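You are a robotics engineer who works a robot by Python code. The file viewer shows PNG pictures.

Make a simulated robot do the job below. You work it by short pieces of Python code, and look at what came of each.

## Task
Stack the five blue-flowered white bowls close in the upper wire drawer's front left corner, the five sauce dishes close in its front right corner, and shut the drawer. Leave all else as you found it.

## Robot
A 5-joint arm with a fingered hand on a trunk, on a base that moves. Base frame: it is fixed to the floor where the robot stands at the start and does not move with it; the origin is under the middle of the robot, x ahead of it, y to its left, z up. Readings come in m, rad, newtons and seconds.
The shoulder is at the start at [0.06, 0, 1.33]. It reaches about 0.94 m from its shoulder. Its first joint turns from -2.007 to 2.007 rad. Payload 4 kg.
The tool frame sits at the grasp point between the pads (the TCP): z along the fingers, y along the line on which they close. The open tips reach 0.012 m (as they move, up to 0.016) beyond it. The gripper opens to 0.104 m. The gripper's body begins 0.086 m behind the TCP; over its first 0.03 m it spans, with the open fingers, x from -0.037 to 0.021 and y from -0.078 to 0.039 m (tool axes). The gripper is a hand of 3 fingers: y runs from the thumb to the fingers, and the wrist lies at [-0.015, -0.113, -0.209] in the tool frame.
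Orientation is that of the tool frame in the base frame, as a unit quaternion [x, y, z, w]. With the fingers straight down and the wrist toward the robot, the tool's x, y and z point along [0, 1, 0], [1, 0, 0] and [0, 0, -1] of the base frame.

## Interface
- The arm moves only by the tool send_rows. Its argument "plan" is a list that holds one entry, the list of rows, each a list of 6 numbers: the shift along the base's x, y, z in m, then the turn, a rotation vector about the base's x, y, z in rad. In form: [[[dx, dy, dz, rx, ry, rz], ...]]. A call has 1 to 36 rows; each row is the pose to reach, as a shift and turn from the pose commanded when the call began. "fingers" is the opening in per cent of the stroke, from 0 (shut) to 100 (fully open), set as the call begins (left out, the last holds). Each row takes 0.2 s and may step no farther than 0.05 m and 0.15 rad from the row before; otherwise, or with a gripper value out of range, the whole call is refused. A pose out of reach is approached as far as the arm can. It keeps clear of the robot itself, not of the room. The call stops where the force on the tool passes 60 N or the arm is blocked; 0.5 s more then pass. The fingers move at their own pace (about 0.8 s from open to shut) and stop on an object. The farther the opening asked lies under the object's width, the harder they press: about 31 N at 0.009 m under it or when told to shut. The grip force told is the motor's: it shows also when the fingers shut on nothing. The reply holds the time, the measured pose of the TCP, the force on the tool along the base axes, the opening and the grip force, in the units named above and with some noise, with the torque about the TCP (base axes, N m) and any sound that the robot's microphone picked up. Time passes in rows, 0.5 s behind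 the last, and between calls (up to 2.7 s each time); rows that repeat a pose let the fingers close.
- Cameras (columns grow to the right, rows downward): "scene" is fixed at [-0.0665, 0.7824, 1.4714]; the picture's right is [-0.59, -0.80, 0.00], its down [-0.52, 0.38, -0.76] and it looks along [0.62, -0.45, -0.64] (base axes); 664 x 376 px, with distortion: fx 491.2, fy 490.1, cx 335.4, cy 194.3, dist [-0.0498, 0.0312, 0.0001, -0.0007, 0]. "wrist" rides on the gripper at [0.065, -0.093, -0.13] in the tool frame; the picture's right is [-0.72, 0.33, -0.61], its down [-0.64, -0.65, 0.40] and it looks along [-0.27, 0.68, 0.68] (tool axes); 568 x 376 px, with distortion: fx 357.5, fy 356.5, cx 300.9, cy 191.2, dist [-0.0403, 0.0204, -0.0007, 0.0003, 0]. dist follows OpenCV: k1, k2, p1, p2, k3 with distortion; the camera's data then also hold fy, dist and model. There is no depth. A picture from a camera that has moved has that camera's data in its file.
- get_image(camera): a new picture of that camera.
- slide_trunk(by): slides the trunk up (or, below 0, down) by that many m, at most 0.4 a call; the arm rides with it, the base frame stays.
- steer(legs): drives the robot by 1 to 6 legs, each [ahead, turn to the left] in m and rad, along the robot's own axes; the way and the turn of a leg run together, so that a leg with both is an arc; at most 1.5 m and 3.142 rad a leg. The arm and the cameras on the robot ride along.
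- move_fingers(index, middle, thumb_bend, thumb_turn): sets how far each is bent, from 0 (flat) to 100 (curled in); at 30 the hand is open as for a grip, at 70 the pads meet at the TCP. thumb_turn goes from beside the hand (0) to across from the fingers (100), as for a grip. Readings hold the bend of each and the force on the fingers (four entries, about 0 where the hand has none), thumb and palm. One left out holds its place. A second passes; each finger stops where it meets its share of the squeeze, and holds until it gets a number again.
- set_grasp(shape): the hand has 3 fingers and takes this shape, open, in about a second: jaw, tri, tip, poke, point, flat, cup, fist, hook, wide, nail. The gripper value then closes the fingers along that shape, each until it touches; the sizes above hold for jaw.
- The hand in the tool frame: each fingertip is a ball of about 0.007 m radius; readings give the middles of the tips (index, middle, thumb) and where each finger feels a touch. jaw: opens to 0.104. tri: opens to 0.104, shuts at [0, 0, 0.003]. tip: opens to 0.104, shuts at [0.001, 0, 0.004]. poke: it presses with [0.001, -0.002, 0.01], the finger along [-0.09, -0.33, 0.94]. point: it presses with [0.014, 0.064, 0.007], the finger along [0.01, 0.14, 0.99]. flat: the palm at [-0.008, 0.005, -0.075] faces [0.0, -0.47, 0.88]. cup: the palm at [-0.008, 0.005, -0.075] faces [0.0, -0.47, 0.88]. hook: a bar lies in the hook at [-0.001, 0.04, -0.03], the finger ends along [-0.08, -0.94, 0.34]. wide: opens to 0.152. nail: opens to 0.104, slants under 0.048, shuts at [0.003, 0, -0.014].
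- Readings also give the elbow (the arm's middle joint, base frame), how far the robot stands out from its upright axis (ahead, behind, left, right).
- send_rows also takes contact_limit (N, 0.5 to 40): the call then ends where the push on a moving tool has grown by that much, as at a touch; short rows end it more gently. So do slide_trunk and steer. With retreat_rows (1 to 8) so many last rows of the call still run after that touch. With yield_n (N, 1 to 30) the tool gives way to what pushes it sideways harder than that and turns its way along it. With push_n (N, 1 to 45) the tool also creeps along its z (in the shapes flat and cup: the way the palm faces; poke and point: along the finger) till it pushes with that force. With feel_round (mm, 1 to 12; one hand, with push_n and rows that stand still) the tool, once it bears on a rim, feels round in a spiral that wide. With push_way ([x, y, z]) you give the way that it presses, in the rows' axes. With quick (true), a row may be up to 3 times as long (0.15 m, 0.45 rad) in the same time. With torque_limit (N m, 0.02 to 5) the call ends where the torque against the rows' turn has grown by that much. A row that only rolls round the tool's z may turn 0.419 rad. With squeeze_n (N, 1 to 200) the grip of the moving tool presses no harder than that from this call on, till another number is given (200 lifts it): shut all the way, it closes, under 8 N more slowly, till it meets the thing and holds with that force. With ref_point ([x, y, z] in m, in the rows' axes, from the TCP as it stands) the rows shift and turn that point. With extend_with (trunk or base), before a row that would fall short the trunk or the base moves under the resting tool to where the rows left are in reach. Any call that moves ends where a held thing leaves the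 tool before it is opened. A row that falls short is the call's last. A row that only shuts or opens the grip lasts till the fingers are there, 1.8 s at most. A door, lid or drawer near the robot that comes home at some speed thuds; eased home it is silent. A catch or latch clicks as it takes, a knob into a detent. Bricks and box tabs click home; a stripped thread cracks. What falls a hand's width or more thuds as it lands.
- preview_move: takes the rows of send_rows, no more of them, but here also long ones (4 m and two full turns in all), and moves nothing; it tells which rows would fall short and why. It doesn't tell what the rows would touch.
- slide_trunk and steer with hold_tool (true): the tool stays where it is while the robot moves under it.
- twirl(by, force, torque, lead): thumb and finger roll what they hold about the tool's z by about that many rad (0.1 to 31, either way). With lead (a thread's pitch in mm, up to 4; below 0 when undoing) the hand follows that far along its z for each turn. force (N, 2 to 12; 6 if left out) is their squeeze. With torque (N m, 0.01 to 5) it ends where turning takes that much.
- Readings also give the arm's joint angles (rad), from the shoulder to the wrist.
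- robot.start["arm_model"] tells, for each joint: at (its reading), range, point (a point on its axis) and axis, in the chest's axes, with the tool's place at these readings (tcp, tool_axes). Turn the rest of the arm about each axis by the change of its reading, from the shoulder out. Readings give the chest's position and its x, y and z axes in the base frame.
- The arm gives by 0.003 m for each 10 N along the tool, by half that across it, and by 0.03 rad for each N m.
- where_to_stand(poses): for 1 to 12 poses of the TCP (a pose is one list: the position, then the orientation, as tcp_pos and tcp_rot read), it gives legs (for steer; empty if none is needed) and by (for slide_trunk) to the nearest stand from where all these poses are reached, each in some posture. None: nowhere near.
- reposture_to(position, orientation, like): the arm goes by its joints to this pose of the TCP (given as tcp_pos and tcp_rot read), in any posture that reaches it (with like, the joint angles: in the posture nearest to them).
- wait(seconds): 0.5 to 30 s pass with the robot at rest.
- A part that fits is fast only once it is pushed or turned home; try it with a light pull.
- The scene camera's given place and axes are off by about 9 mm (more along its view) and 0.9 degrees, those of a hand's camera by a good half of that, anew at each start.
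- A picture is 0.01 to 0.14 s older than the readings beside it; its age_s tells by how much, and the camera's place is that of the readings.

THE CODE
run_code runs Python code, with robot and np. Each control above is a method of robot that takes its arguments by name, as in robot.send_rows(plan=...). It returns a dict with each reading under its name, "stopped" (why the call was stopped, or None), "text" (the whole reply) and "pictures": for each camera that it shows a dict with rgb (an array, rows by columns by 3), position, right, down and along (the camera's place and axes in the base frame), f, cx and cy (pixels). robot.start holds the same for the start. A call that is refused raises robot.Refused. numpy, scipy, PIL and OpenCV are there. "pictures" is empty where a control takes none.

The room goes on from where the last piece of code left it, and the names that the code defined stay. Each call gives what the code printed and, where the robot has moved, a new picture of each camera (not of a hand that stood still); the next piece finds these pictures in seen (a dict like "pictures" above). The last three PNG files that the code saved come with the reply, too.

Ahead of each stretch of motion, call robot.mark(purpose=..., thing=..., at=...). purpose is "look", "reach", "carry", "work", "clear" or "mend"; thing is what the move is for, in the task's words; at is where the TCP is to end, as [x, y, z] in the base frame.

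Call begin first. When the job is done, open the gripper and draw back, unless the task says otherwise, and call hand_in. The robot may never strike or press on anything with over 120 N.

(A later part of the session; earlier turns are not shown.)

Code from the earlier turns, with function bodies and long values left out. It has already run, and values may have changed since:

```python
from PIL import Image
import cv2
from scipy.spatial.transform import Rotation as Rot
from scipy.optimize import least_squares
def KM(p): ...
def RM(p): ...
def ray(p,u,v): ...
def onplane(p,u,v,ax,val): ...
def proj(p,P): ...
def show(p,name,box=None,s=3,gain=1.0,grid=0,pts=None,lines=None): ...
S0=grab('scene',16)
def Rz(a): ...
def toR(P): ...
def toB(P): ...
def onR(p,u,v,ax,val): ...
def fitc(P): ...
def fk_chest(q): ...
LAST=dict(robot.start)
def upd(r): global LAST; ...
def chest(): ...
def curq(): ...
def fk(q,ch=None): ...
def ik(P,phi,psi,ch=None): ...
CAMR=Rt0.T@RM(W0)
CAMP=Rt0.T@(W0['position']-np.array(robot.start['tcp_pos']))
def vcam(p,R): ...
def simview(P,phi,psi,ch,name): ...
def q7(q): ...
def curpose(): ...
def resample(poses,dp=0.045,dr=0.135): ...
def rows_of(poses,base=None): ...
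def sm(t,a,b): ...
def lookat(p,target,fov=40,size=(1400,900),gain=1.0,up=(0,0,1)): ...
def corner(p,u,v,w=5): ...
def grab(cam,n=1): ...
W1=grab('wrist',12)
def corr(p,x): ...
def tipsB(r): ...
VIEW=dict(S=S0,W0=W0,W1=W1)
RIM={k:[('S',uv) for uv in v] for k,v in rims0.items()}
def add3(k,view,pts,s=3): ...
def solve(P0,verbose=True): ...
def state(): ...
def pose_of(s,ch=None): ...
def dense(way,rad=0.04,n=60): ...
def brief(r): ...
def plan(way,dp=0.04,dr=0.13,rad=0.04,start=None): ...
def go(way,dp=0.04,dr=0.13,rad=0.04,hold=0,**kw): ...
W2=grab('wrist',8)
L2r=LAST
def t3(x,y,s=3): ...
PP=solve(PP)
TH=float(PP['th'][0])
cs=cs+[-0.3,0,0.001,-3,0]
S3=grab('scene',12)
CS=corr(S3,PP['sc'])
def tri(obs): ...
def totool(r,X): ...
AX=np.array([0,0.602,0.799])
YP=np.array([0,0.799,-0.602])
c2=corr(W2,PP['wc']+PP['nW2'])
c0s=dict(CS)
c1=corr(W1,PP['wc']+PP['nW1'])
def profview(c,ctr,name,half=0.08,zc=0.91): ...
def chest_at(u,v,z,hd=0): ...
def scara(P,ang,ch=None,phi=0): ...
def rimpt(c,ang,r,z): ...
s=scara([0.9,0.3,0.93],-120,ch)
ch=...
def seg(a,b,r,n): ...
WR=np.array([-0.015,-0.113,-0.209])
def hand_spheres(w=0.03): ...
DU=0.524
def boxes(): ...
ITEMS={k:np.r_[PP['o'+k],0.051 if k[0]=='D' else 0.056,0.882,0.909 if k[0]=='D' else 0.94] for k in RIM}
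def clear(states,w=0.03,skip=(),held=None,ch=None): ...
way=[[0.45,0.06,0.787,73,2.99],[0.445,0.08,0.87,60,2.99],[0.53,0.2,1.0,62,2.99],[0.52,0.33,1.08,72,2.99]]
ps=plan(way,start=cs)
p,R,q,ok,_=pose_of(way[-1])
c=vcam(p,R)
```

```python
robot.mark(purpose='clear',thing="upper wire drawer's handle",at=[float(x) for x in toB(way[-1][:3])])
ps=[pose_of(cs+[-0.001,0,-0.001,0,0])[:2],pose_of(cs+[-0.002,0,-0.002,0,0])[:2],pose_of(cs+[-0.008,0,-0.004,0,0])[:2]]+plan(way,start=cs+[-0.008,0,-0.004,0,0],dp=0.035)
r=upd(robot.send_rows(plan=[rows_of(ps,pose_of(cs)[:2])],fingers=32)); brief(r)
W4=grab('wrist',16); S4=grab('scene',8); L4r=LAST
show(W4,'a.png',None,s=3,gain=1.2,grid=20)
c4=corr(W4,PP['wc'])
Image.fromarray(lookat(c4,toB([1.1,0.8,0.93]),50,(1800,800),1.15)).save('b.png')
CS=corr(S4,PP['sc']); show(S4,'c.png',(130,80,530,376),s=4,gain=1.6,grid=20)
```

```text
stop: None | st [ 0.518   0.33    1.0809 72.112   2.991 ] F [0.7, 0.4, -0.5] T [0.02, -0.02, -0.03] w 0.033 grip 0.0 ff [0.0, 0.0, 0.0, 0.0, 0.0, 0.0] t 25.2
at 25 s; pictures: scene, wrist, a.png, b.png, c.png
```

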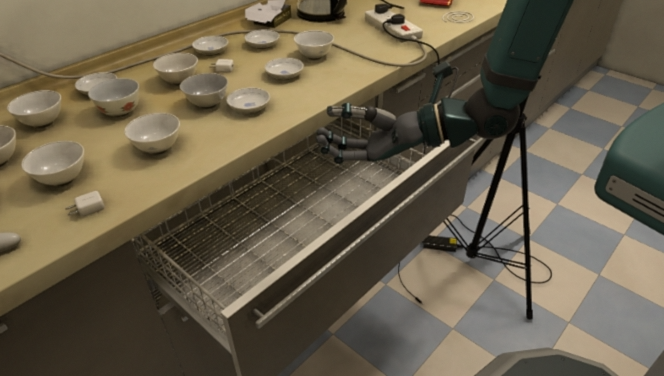

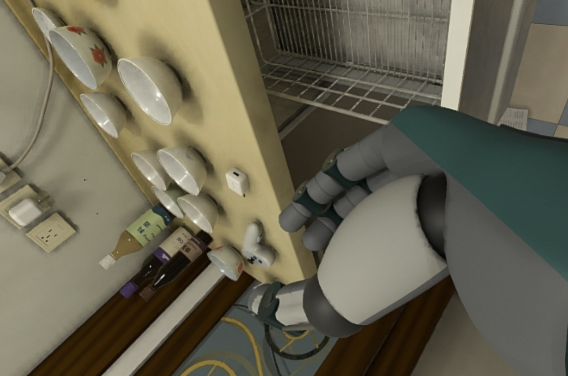

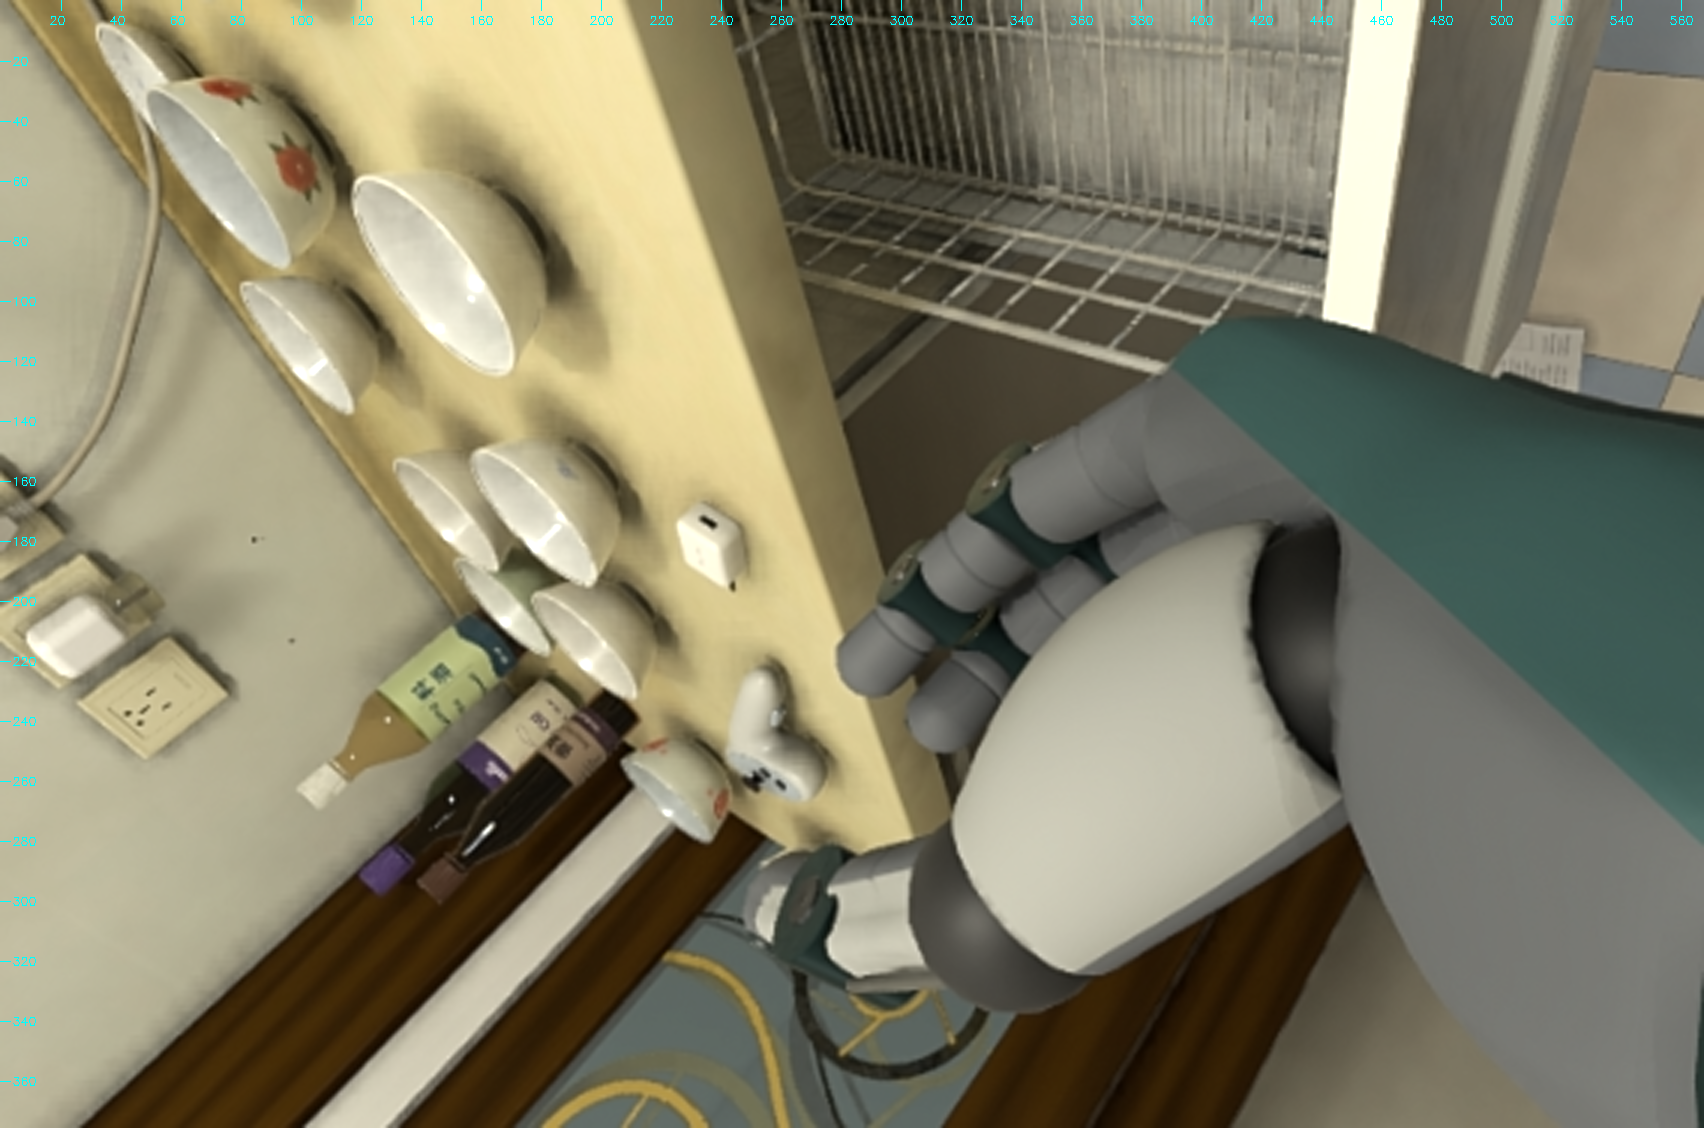

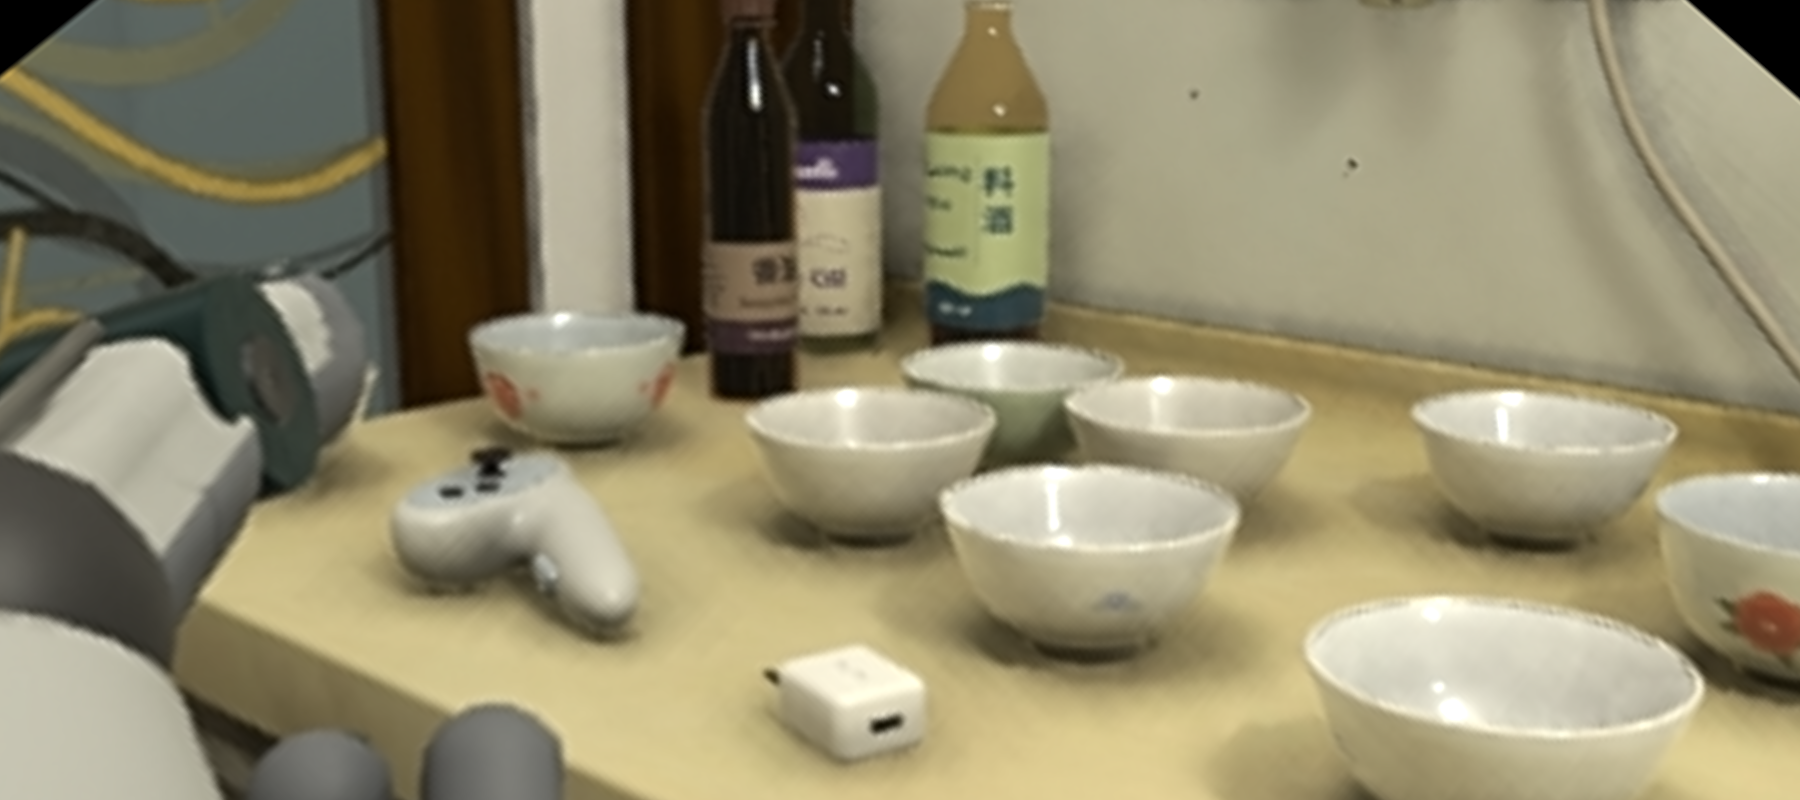

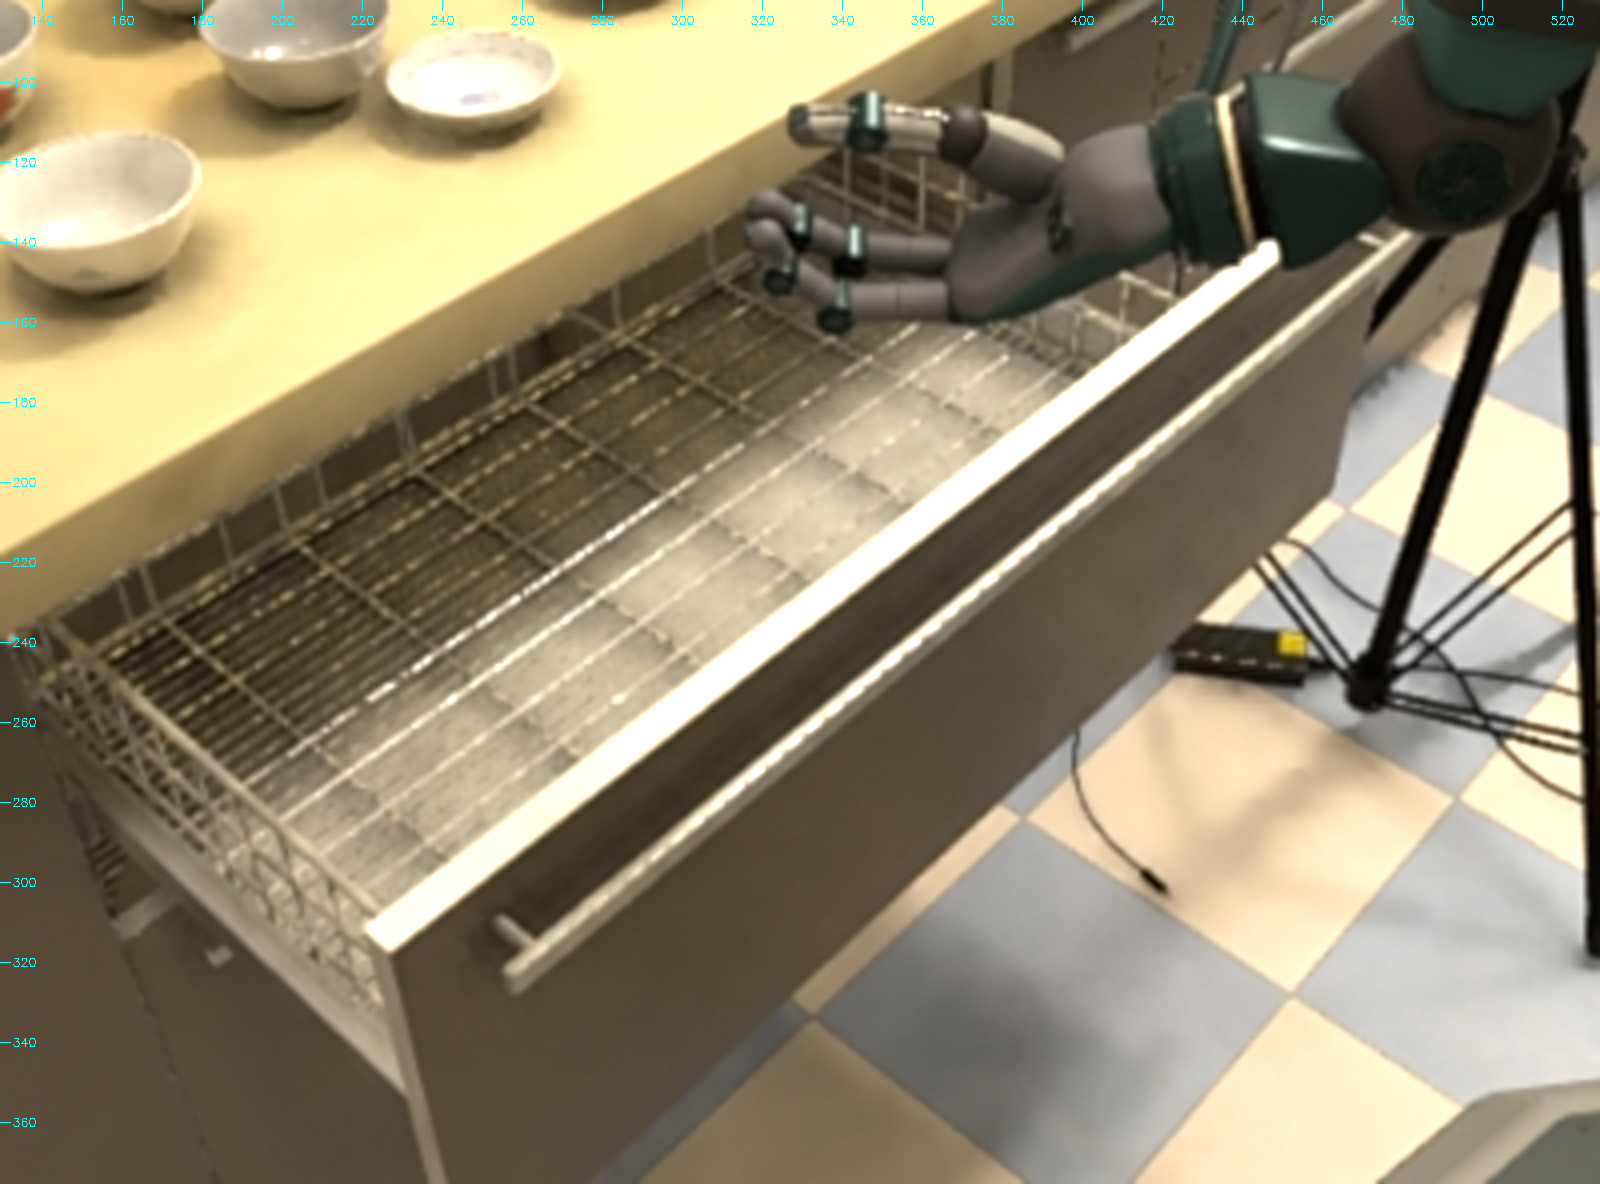

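```python
def arc(s,L,a):
    x,y,h=s
    if abs(a)<1e-6: return np.array([x+L*np.cos(h),y+L*np.sin(h),h])
    r=L/a; return np.array([x+r*(np.sin(h+a)-np.sin(h)),y-r*(np.cos(h+a)-np.cos(h)),h+a])
def basepose():
    x,y,h=LAST['robot x, y, heading']; return np.r_[toR([x,y,0])[:2],h-TH]
b0=basepose(); tgt=np.array([0.487,0.195,0.0])
f=lambda x: arc(arc(b0,x[0],x[1]),x[0],x[2])-tgt
x=least_squares(f,[0.27,0.9,-0.7]).x; print(b0,x,f(x))
robot.mark(purpose='reach',thing='blue-flowered white bowl',at=[float(v) for v in toB([0.94,0.57,0.93])])
r=upd(robot.steer(legs=[[float(x[0]),float(x[1])],[float(x[0]),float(x[2])]])); brief(r); print(basepose(),LAST['chest position'],LAST['stands out'])
W5=grab('wrist',16); S5=grab('scene',4); L5r=LAST
show(W5,'a.png',None,s=3,gain=1.2,grid=20)
```

```text
[-0.0034  0.0034 -0.1921] [ 0.2735  1.0323 -0.8402] [-0. -0.  0.]
stop: None | st [ 0.9321  0.6014  1.0806 71.9975  2.991 ] F [-0.7, -0.3, -0.3] T [0.02, 0.03, -0.01] w 0.033 grip 0.1 ff [0.0, 0.0, 0.0, 0.1, 0.0, 0.0] t 30.5
[ 0.4824  0.1837 -0.0081] [0.4358, 0.2735, 1.2188] [0.47, 0.286, 0.448, 0.326]
at 31 s; pictures: scene, wrist, a.png
```

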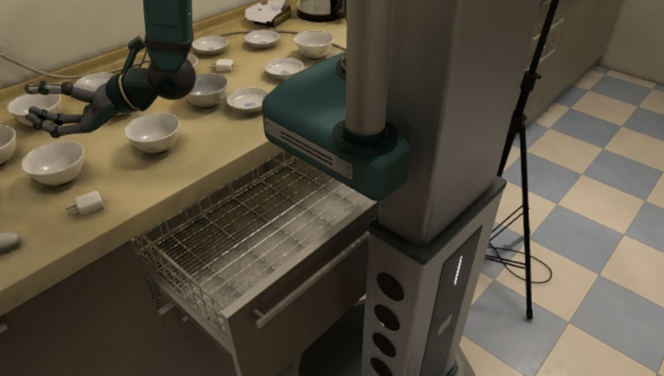

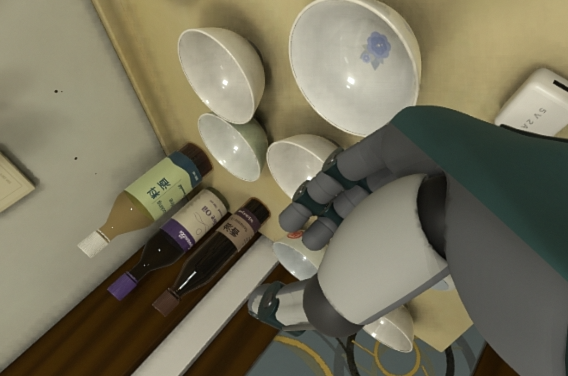

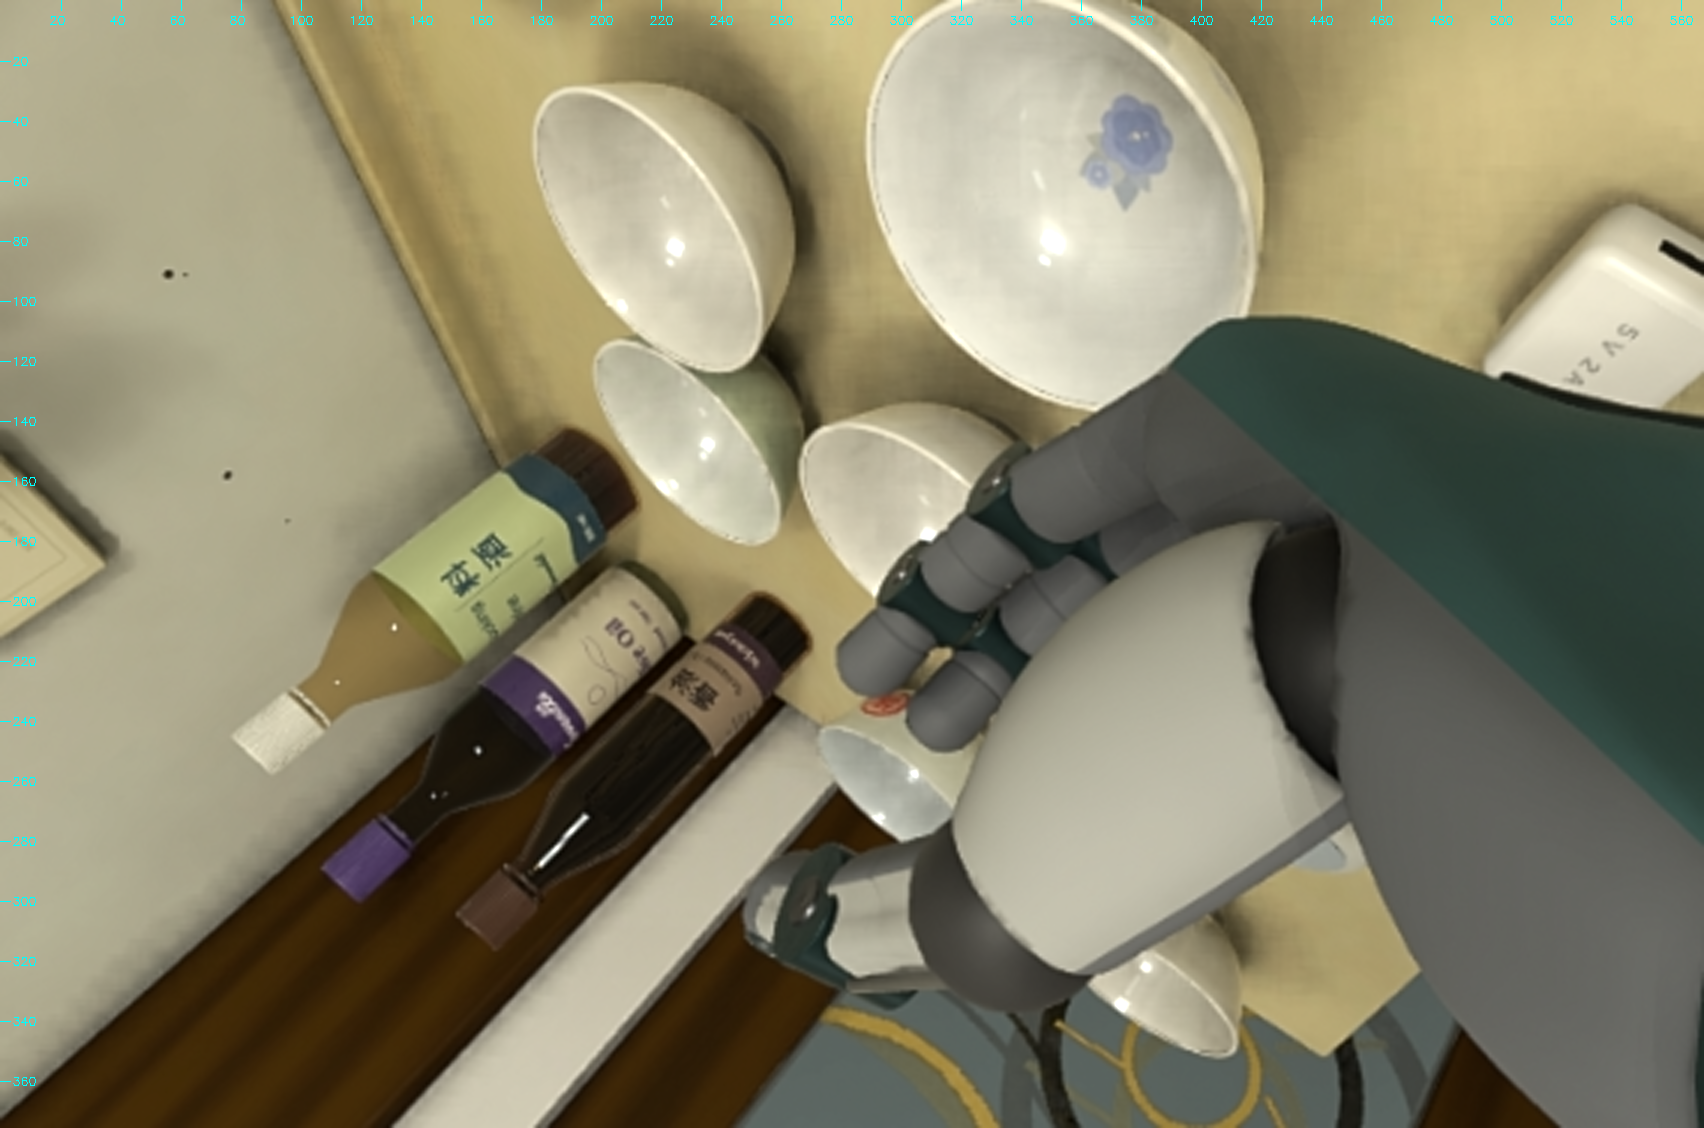

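```python
VIEW['W4']=W4; VIEW['W5']=W5
add3('B2','W5',[(940,5),(880,100),(869,170),(900,270),(980,365),(1060,403),(1252,290),(1250,200),(1200,95),(1130,30)])
add3('B7','W5',[(580,90),(540,115),(537,170),(590,270),(660,350),(720,369),(760,330),(750,260),(700,180),(640,115)])
add3('B2','W4',[(485,449),(474,470),(520,535),(585,584),(597,560),(545,490)])
add3('B3','W4',[(372,177),(355,205),(400,295),(495,374),(514,345),(470,260),(420,202)])
add3('B1','W4',[(250,283),(243,293),(290,360),(348,412),(352,395),(300,325)])
RIM['B9']=[]; add3('B9','W4',[(545,592),(536,602),(580,660),(630,697),(636,680),(590,622)]); add3('B9','W5',[(850,424),(810,440),(803,480),(835,550),(920,465)]); PP['oB9']=np.array([1.03,0.76])
RIM['B8']=[]; add3('B8','W5',[(620,342),(596,375),(640,460),(750,543),(780,510),(740,425)]); PP['oB8']=np.array([1.18,0.8])
PP=solve(PP,False); TH=float(PP['th'][0])
for k,v in PP.items(): print(k,v)
c5=corr(W5,PP['wc']+PP['nW5']); print('far left bowl',onR(c5,*t3(1160,990),2,0.938))
def updItems():
    for k in RIM:
        if k in ITEMS or k in('B8','B9'): ITEMS[k]=np.r_[PP['o'+k],0.051 if k[0]=='D' else 0.056,0.882,0.909 if k[0]=='D' else 0.94]
updItems()
def circ(c,r,z,n=48):
    a=np.linspace(0,2*np.pi,n+1); return toB(np.c_[c[0]+r*np.cos(a),c[1]+r*np.sin(a),z+0*a])
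def simv(s):
    p,R,q,ok,_=pose_of(s); c=corr(vcam(p,R),PP['wc']); a=(W5['rgb']*0.6).astype(np.uint8).copy(); print(s,ok)
    for k,it in ITEMS.items():
        if np.dot(toB([it[0],it[1],it[4]])-c['position'],c['along'])<0.05: continue
        U=proj(c,circ(it,it[2],it[4]))
        if np.abs(U).max()<3000: cv2.polylines(a,[U.astype(np.int32)],True,(0,255,0)); u,v=proj(c,toB([it[0],it[1],0.892]))[0]; cv2.putText(a,k,(int(u),int(v)),0,.5,(255,0,0),2)
    return a
ims=[simv(scara(rimpt(PP['oB2'],a,0.05,1.03),a)) for a in (-110,-80,-50,-20)]
Image.fromarray(np.vstack([np.hstack(ims[:2]),np.hstack(ims[2:])])).save('a.png')
```

```text
sc [-0.0056  0.0024 -0.0137 -0.0002  0.0017  0.0076]
wc [ 0.0037  0.001  -0.0087  0.0091 -0.0002  0.0028]
th [0.192]
tile [0.7598 0.068  0.2997]
bar1 [0.8026 0.7997]
bar2 [0.8086 0.5189]
seam [0.8346 0.5482]
cbot [0.7876 0.8377]
ctop [0.7871 0.882 ]
B [0.0552 0.9391]
D [0.0502 0.91  ]
oB1 [1.2333 0.534 ]
oB2 [0.9877 0.5978]
oB3 [0.9393 0.4129]
oRED [1.1521 0.3837]
oB4 [1.168  0.2052]
oB5 [1.0152 0.2276]
oB6 [ 1.0092 -0.1374]
oB7 [1.1511 0.6658]
oD1 [1.2835 0.3702]
oD2 [1.2594 0.035 ]
oD3 [ 1.1812 -0.0944]
oD4 [ 0.9869 -0.0014]
oD5 [0.9264 0.1713]
nW0 [-0.0001  0.      0.0001 -0.0001 -0.0001 -0.0003]
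nW1 [ 0.0001 -0.     -0.0003 -0.0009  0.0006  0.0006]
nW2 [ 0.0001  0.0003 -0.      0.0001 -0.     -0.0005]
oB9 [1.0357 0.7569]
oB8 [1.1617 0.7773]
nW4 [-0.0002 -0.0002 -0.0001  0.0008 -0.0009  0.0004]
nW5 [ 0.0002 -0.0001  0.0003  0.0003  0.0004 -0.    ]
far left bowl [0.8856 1.023  0.938 ]
[0.9706 0.5508 1.03   0.     2.6162] True
[0.9964 0.5486 1.03   0.     2.0263] True
[1.0198 0.5595 1.03   0.     1.4756] True
[1.0347 0.5807 1.03   0.     0.9648] True
at 31 s; pictures: a.png
```

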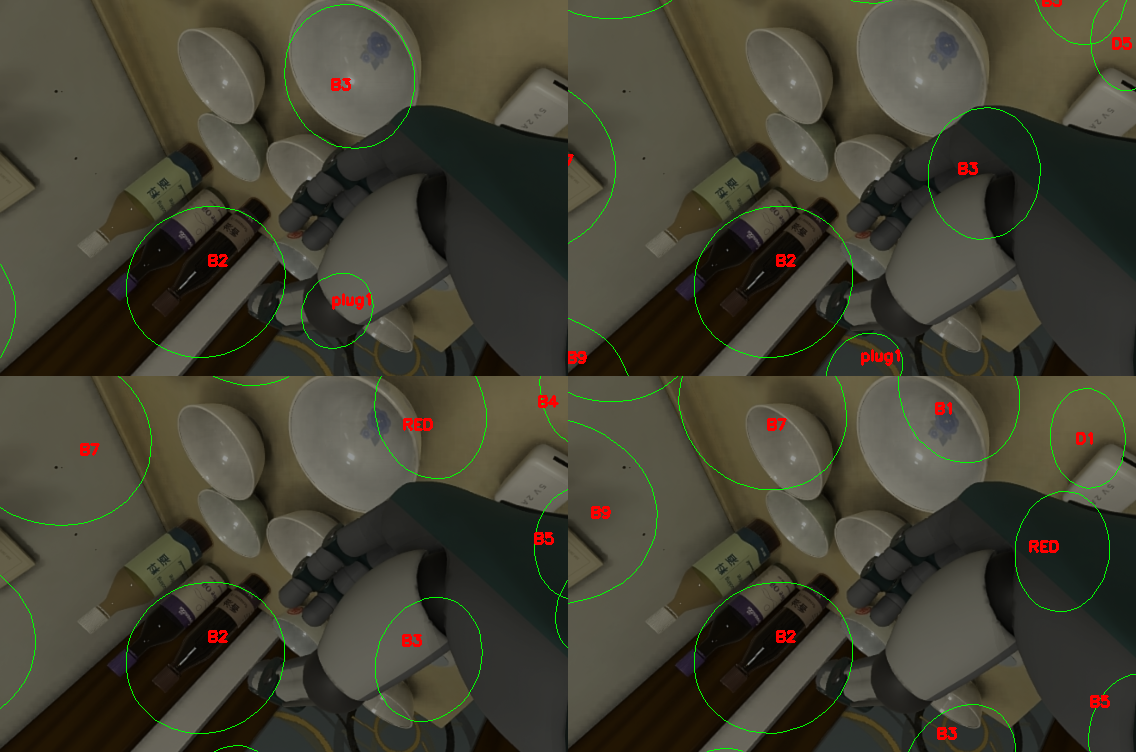

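```python
s=scara(rimpt(PP['oB2'],-15,0.05,1.02),-15)
robot.mark(purpose='reach',thing='blue-flowered white bowl',at=[float(v) for v in toB(rimpt(PP['oB2'],-15,0.05,0.93))])
clear(dense([state(),s])[::6])
go([s],fingers=30)
W6=grab('wrist',8); L6r=LAST; S6=grab('scene',4)
show(W6,'a.png',None,s=3,gain=1.1,grid=20,lines=[proj(corr(W6,PP['wc']),circ(PP['o'+k],*PP['B'])) for k in ('B1','B2','B7','B9')])
```

```text
stop: None | st [ 1.0369  0.5856  1.0208 -0.0806  0.883 ] F [0.9, -0.7, -0.5] T [-0.04, -0.02, -0.03] w 0.0317 grip 0.1 ff [0.0, 0.0, 0.0, 0.1, 0.0, 0.0] t 34.6
at 35 s; pictures: scene, wrist, a.png
```

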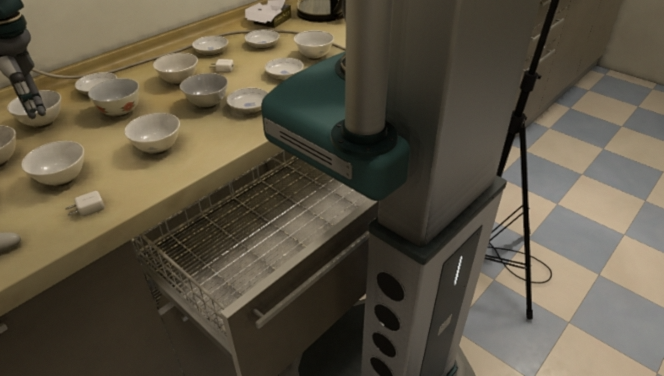

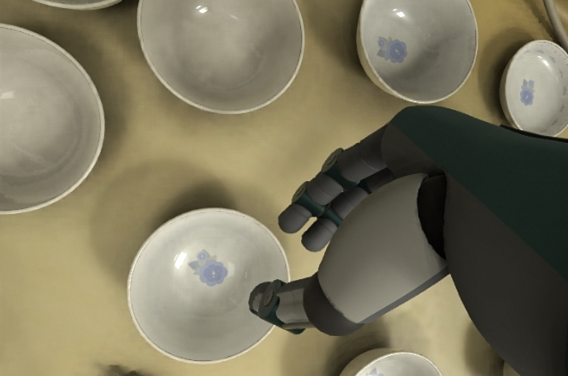

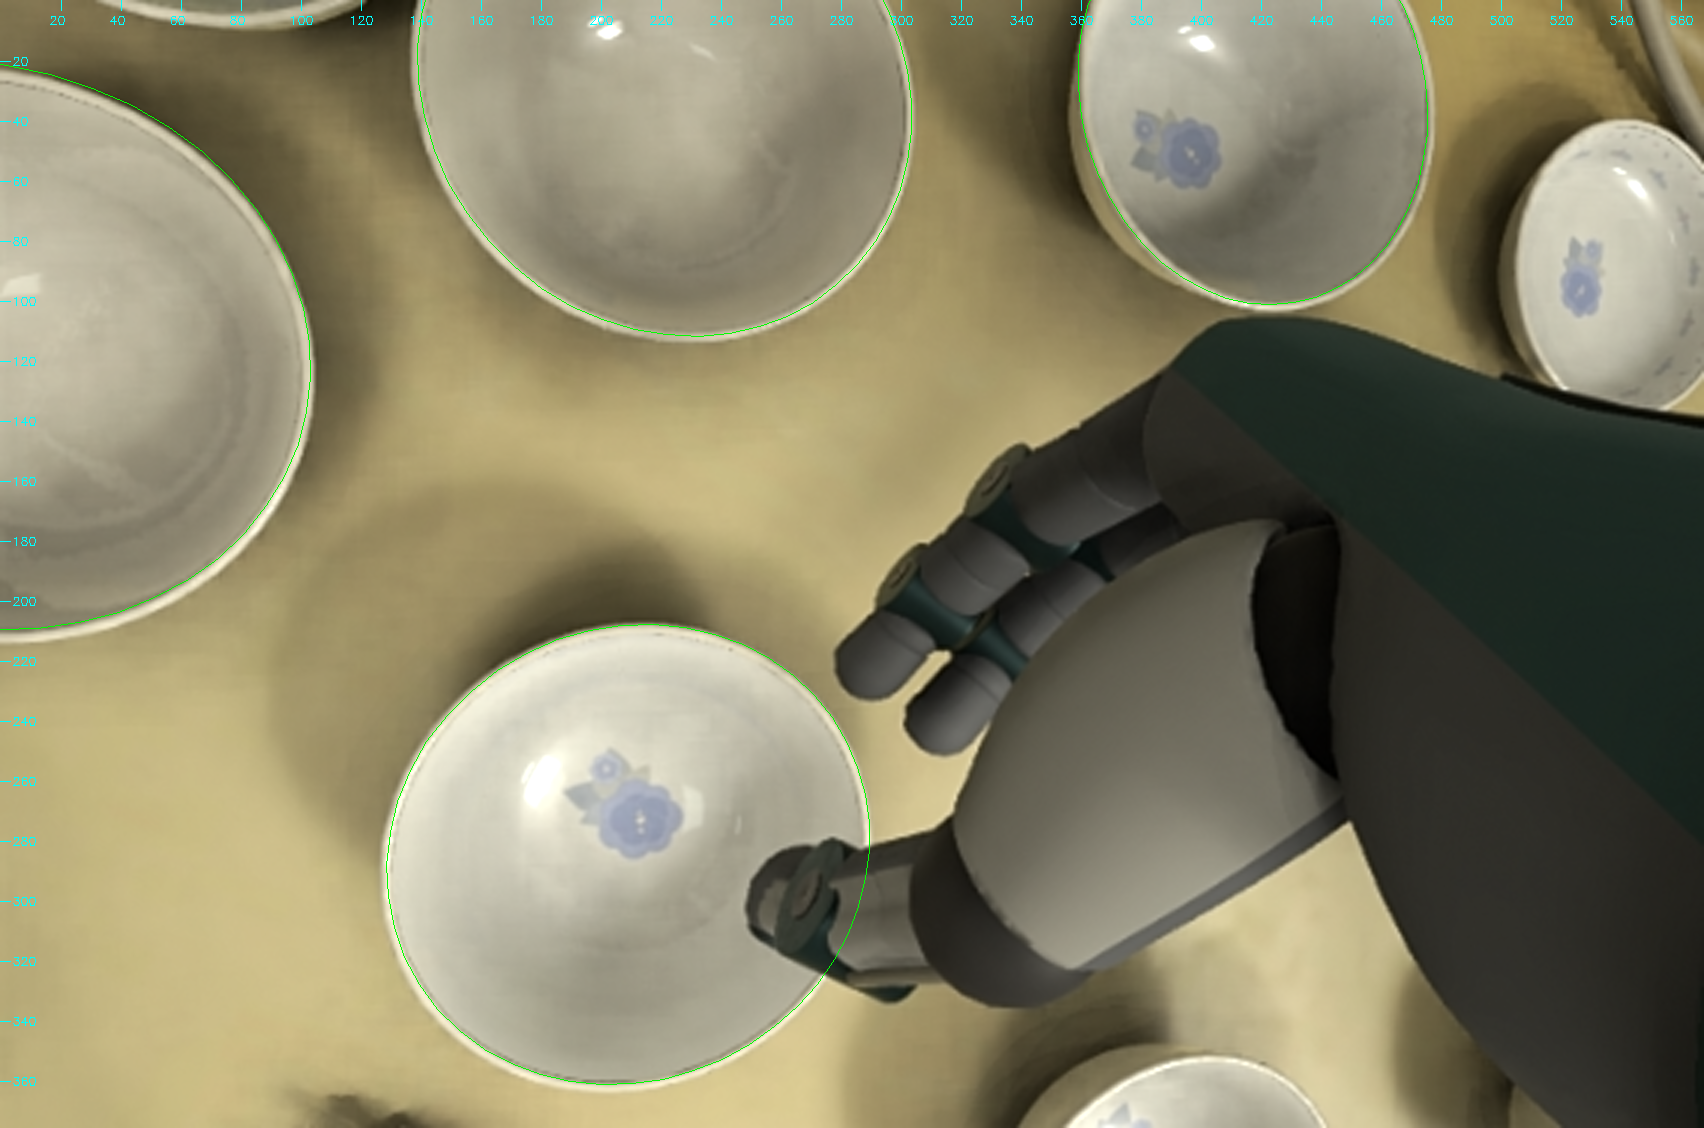

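```python
def ease(way,dp=0.04,dr=0.13,rad=0.04,start=None,d0=0.012,d1=0.006,acc=0.010):
    """rows along a rounded polyline with gentle start and end"""
    S=dense([state() if start is None else start]+list(way),rad,n=150); poses=[]
    for s in S:
        p,R,q,ok,_=pose_of(s)
        if not ok: raise Exception(f'unreachable {s} {q}')
        poses.append((p,R))
    P=np.array([p for p,R in poses]); Rs=Rot.from_matrix(np.array([R for p,R in poses]))
    d=np.maximum(np.linalg.norm(np.diff(P,axis=0),axis=1),(Rs[1:]*Rs[:-1].inv()).magnitude()*dp/dr); s=np.r_[0,np.cumsum(d)]
    for n in range(1,200):
        st=np.minimum(dp,np.minimum(d0+acc*np.arange(n),d1+acc*np.arange(n)[::-1]))
        if st.sum()>=s[-1]: break
    c=np.cumsum(st)*s[-1]/st.sum(); idx=[int(np.argmin(abs(s-x))) for x in c]; idx[-1]=len(s)-1
    return [poses[i] for i in idx]
CMD=None  # commanded state, when known
def cmdstate(): return state() if CMD is None else CMD
def mv(way,dp=0.042,dr=0.13,rad=0.04,pre=0,hold=0,d0=0.012,d1=0.006,acc=0.010,**kw):
    global CMD
    s0=cmdstate(); base=curpose() if CMD is None else pose_of(CMD)[:2]
    ps=[base]*pre+ease(way,dp,dr,rad,s0,d0,d1,acc); ps=ps+[ps[-1]]*hold
    while ps:
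        r=upd(robot.send_rows(plan=[rows_of(ps[:36],base)],**kw)); base=ps[:36][-1]; ps=ps[36:]
        if r.get('stopped'): break
    CMD=None if r.get('stopped') else np.array(way[-1],float)
    brief(r); return r
def grip(f,n=1,**kw):
    r=upd(robot.send_rows(plan=[[[0]*6]*n],fingers=f,**kw)); brief(r); return r
def edgefit(c,ctr,r,z,free='xy',mask=None,rng=0.004,dbg=None,normal=None):
    """refine a rim circle from the outer light-to-dark edge"""
    a=np.linspace(0,2*np.pi,90,endpoint=False); g=cv2.GaussianBlur(c['f32'][...,2],(0,0),0.6); H,W=g.shape
    from scipy.ndimage import map_coordinates
    dr=np.linspace(-rng,rng,41); pts=[]
    for t in a:
        X=np.c_[ctr[0]+(r+dr)*np.cos(t),ctr[1]+(r+dr)*np.sin(t),z+0*dr]; U=proj(c,toB(X))
        if U.min()<2 or U[:,0].max()>W-3 or U[:,1].max()>H-3: continue
        if c.get('cam')=='wrist' and HM[U[:,1].astype(int),U[:,0].astype(int)].any(): continue
        if mask is not None and not mask(np.degrees(t)): continue
        v=map_coordinates(g,[U[:,1],U[:,0]],order=3); d=-np.gradient(v); i=np.argmax(d)
        if 0<i<40 and d[i]>1.5: pts.append(U[i])
    return np.array(pts)
HM=np.zeros((376,568),np.uint8)
cv2.fillPoly(HM,[np.array([(272,222),(290,190),(320,160),(380,118),(405,100),(470,108),(568,135),(568,376),(470,376),(445,285),(360,335),(330,343),(290,340),(243,315),(243,285),(280,272),(305,272),(296,240)])],1)
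def circfit(c,pts,z):
    P=np.array([onR(c,u,v,2,z) for u,v in pts]); c0,r0=fitc(P)
    s=least_squares(lambda x:np.hypot(P[:,0]-x[0],P[:,1]-x[1])-x[2],np.r_[c0,r0],loss='cauchy',f_scale=0.0004)
    return s.x,np.median(abs(s.fun)),len(pts)
def wc(W): return corr(W,PP['wc'])
for k in ('B2','B1'):
    pts=edgefit(wc(W6),PP['o'+k],0.056,0.938); print(k,circfit(wc(W6),pts,0.938),PP['o'+k])
ctr=circfit(wc(W6),edgefit(wc(W6),PP['oB2'],0.056,0.938),0.938)[0]
sg=scara(rimpt(ctr,-15,0.0515,0.930),-15)
mv([sg],dp=0.025)
Wg0=grab('wrist',3)
grip(0,n=1); print(LAST['text'])
Wg1=grab('wrist',3); Sg1=grab('scene',4)
Image.fromarray(np.hstack([Wg0['rgb'],Wg1['rgb']])).save('a.png'); show(Sg1,'b.png',(0,80,130,210),s=8,gain=1.3)
```

```text
B2 (array([0.9864, 0.5975, 0.0562]), np.float64(0.00010451836750272059), 77) [0.9877 0.5978]
B1 (array([1.2344, 0.5319, 0.0565]), np.float64(0.0001044559282559615), 45) [1.2333 0.534 ]
stop: None | st [ 1.0345  0.584   0.9308 -0.1952  0.883 ] F [-0.5, 0.1, 0.7] T [-0.03, -0.01, 0.0] w 0.0317 grip 0.1 ff [0.0, 0.0, 0.0, 0.0, 0.0, 0.0] t 36.2
stop: None | st [ 1.0351  0.5833  0.9303 -0.0233  0.883 ] F [0.3, -1.0, -0.2] T [-0.01, -0.1, 0.01] w 0.0 grip 31.0 ff [20.2, 8.3, 0.1, 0.0, 28.1, 0.1] t 38.8
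   > mean force: [0.05, -0.2, -0.1]
   > touch: [[0.0064, 0.002, 0.0042], [-0.0101, 0.001, 0.0039], [0.0001, -0.0015, 0.0019]]
clock: 38.8
tcp_pos: [0.9048, 0.7701, 0.9303]
tcp_rot: [0.693, 0.647, -0.216, -0.232]
force: [0.3, -1.0, -0.2]
mean force: [0.05, -0.2, -0.1]
torque: [-0.01, -0.1, 0.01]
width: 0.0
grip_force: 31.0
shape: jaw
bend: [70.0, 71.0, 71.0, 100.0]
finger forces: [20.2, 8.3, 0.1, 0.0, 28.1, 0.1]
fingertips: [[0.0062, 0.0058, 0.0041], [-0.0114, 0.005, 0.0033], [0.0006, -0.0051, 0.0024]]
touch: [[0.0064, 0.002, 0.0042], [-0.0101, 0.001, 0.0039], [0.0001, -0.0015, 0.0019]]
joint angles: [-0.634, 1.148, 0.0, 0.99, 0.0, 1.004, 0.883]
elbow: [0.7178, 0.5243, 1.3226]
joints allow a turn about the tool's z of: [0.0, 0.0]
trunk travel left (down, up): [-0.733, 0.257]
robot x, y, heading: [0.4385, 0.2724, 0.184]
stands out: [0.636, 0.286, 0.487, 0.326]
chest position: [0.4369, 0.2737, 1.2199]
chest axes: [[0.984, 0.1783, -0.0001], [-0.1783, 0.984, -0.0003], [0.0001, 0.0003, 1.0]]
at 39 s; pictures: scene, wrist, a.png, b.png
```

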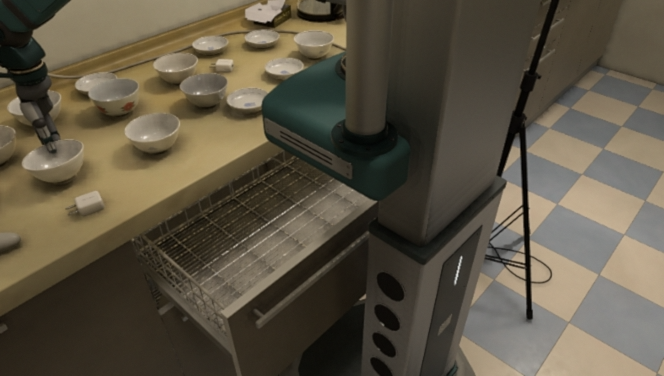

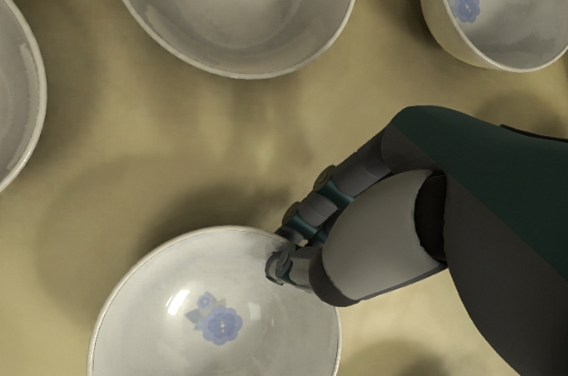

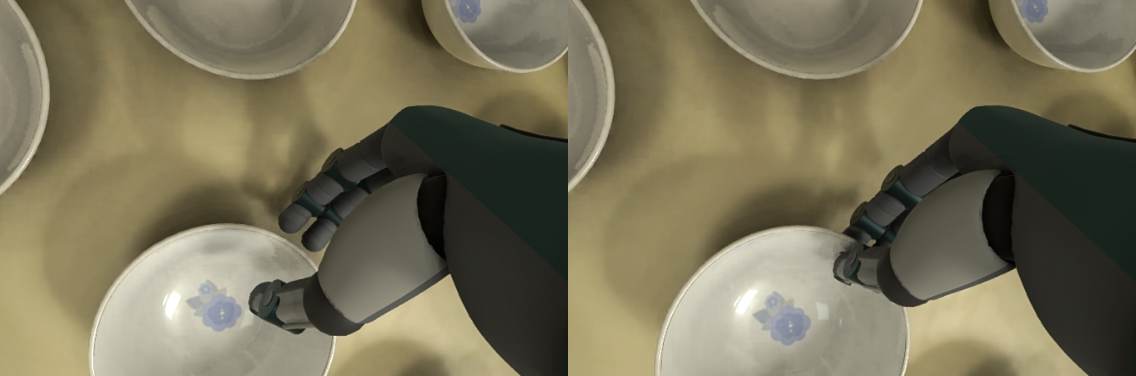

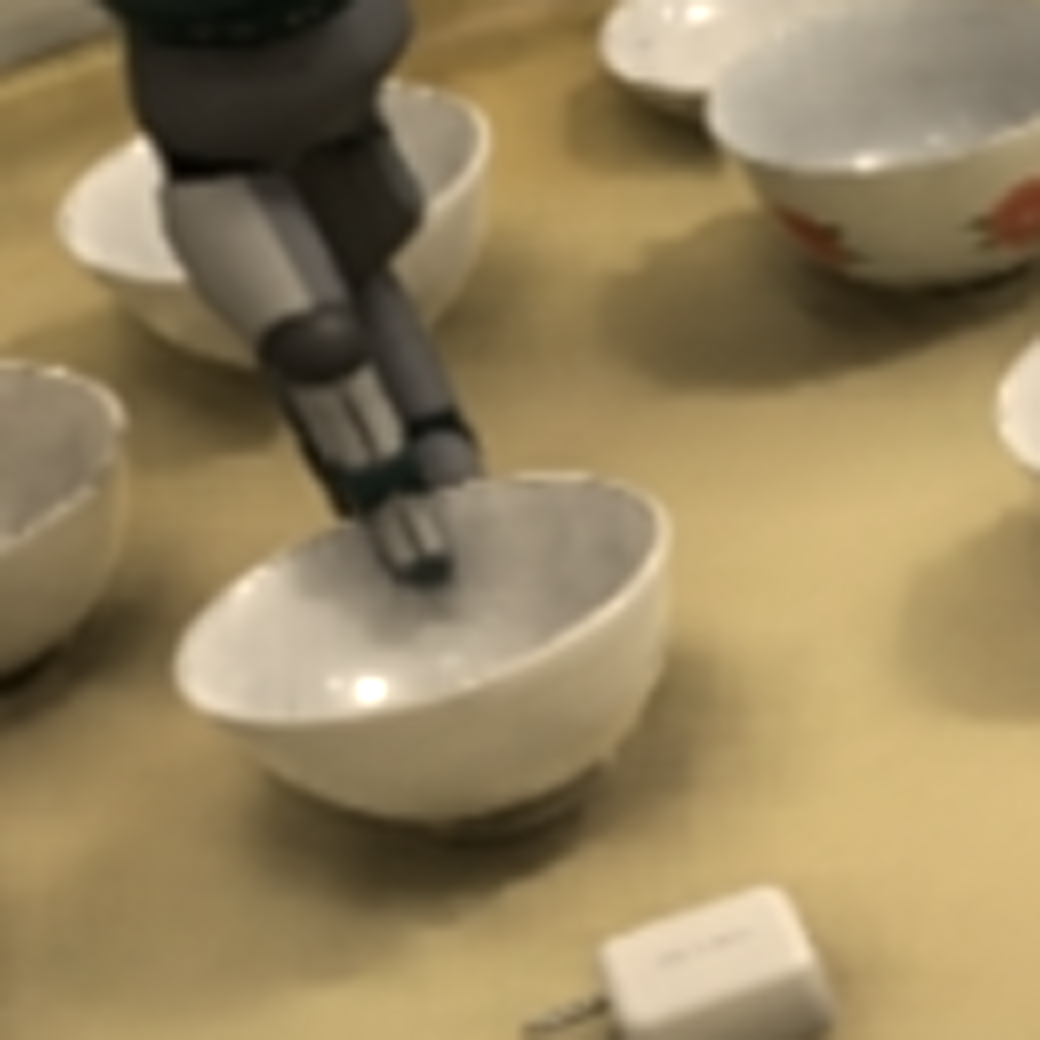

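```python
robot.mark(purpose='carry',thing='blue-flowered white bowl',at=[float(v) for v in toB([0.665,0.455,0.64])])
s1=sg+[-0.01,-0.005,0.07,0,0]
mv([sg+[0,0,0.03,0,0],s1],dp=0.02,d0=0.006,rad=0.02)
print(LAST['text'])
Wh=grab('wrist',4); Sh=grab('scene',8)
from scipy.ndimage import map_coordinates
def circ3(x,r,n=90):
    a=np.linspace(0,2*np.pi,n,endpoint=False); Rm=Rot.from_rotvec([x[3],x[4],0]).as_matrix()
    E=np.c_[np.cos(a),np.sin(a),0*a]@Rm.T; return x[:3]+r*E,E,a
def fit3(cams,x0,r,rngs=(10,5,3),masks=None,prior=None):
    x=np.array(x0,float)
    for rg in rngs:
        obs=[]
        for ci,c in enumerate(cams):
            X,E,a=circ3(x,r); U=proj(c,toB(X)); T=np.roll(U,-1,0)-np.roll(U,1,0); N=np.c_[T[:,1],-T[:,0]]; N/=np.linalg.norm(N,axis=1)[:,None]
            if np.mean(((U-U.mean(0))*N).sum(1))<0: N=-N
            g=cv2.GaussianBlur(c['f32'][...,2],(0,0),0.6); H,W=g.shape; rr=rg if c['cam']=='wrist' else max(1.5,rg/2.5); t=np.linspace(-rr,rr,41)
            for i in range(len(U)):
                L=U[i]+t[:,None]*N[i]
                if L.min()<2 or L[:,0].max()>W-3 or L[:,1].max()>H-3: continue
                if c['cam']=='wrist' and HM[int(U[i,1]),int(U[i,0])]: continue
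                v=map_coordinates(g,[L[:,1],L[:,0]],order=3); d=-np.gradient(v,t); j=np.argmax(d)
                if 0<j<40 and d[j]>5: obs.append((ci,i,L[j],N[i]))
        def res(x):
            X=circ3(x,r)[0]; Us=[proj(c,toB(X)) for c in cams]
            e=[(Us[ci][i]-p)@n-(0 if cams[ci]['cam']=='wrist' else -0.4) for ci,i,p,n in obs]
            return np.r_[e,prior(x) if prior else []]
        s=least_squares(res,x,loss='cauchy',f_scale=0.5,x_scale=[.001,.001,.001,.02,.02]); x=s.x
    return x,np.median(abs(s.fun)),len(obs)
def sc(S): return corr(S,PP['sc'])
def overlay(cams,x,r,name='a.png'):
    ims=[]
    for c in cams:
        U=proj(c,toB(circ3(x,r,40)[0])); m=U.mean(0); h=max(45,np.abs(U-m).max()*1.3); H,W=c['rgb'].shape[:2]
        box=(int(max(0,m[0]-h)),int(max(0,m[1]-h)),int(min(W,m[0]+h)),int(min(H,m[1]+h)))
        if box[2]-box[0]<10 or box[3]-box[1]<10: continue
        show(c,'tmp_.jpg',box,s=max(1,int(800/(2*h))),gain=1.2,pts=U); a=np.array(Image.open('tmp_.jpg')); ims.append(np.pad(a,((0,820-a.shape[0]),(0,0),(0,0))))
    Image.fromarray(np.hstack(ims)).save(name)
st=state(); x0=np.r_[ctr[:2]+st[:2]-sg[:2],st[2]+0.012,0,0.08]
x,e,n=fit3([wc(Wh),sc(Sh)],x0,0.056); print(x,e,n,'rel',x[:3]-st[:3],'tilt',np.degrees(x[3:]))
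overlay([wc(Wh),sc(Sh)],x,0.056)
```

```text
stop: None | st [ 1.0261  0.5775  1.0006 -0.0233  0.885 ] F [0.0, 0.1, -1.3] T [0.02, -0.08, 0.0] w 0.0 grip 31.0 ff [20.2, 8.4, 0.1, 0.1, 28.0, 0.0] t 40.5
   > touch: [[0.0063, 0.0014, 0.0043], [-0.0099, 0.0015, 0.0043], [0.0009, -0.0001, 0.0021]]
clock: 40.5
tcp_pos: [0.8971, 0.7627, 1.0006]
tcp_rot: [0.693, 0.647, -0.216, -0.232]
force: [0.0, 0.1, -1.3]
torque: [0.02, -0.08, 0.0]
width: 0.0
grip_force: 31.0
shape: jaw
bend: [70.0, 71.0, 71.0, 100.0]
finger forces: [20.2, 8.4, 0.1, 0.1, 28.0, 0.0]
fingertips: [[0.0062, 0.0058, 0.0041], [-0.0114, 0.005, 0.0033], [0.0, -0.0064, 0.0013]]
touch: [[0.0063, 0.0014, 0.0043], [-0.0099, 0.0015, 0.0043], [0.0009, -0.0001, 0.0021]]
joint angles: [-0.635, 0.99, 0.0, 1.084, 0.0, 1.068, 0.885]
elbow: [0.7051, 0.5056, 1.3774]
joints allow a turn about the tool's z of: [0.0, 0.0]
trunk travel left (down, up): [-0.733, 0.257]
robot x, y, heading: [0.4385, 0.2724, 0.184]
stands out: [0.625, 0.286, 0.481, 0.326]
chest position: [0.4369, 0.2738, 1.2199]
chest axes: [[0.984, 0.1783, -0.0002], [-0.1783, 0.984, -0.0003], [0.0001, 0.0003, 1.0]]
[0.9785 0.5902 1.0156 0.0024 0.1109] 0.1871851843092049 120 rel [-0.0476  0.0127  0.015 ] tilt [0.135  6.3569]
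at 40 s; pictures: scene, wrist, a.png
```

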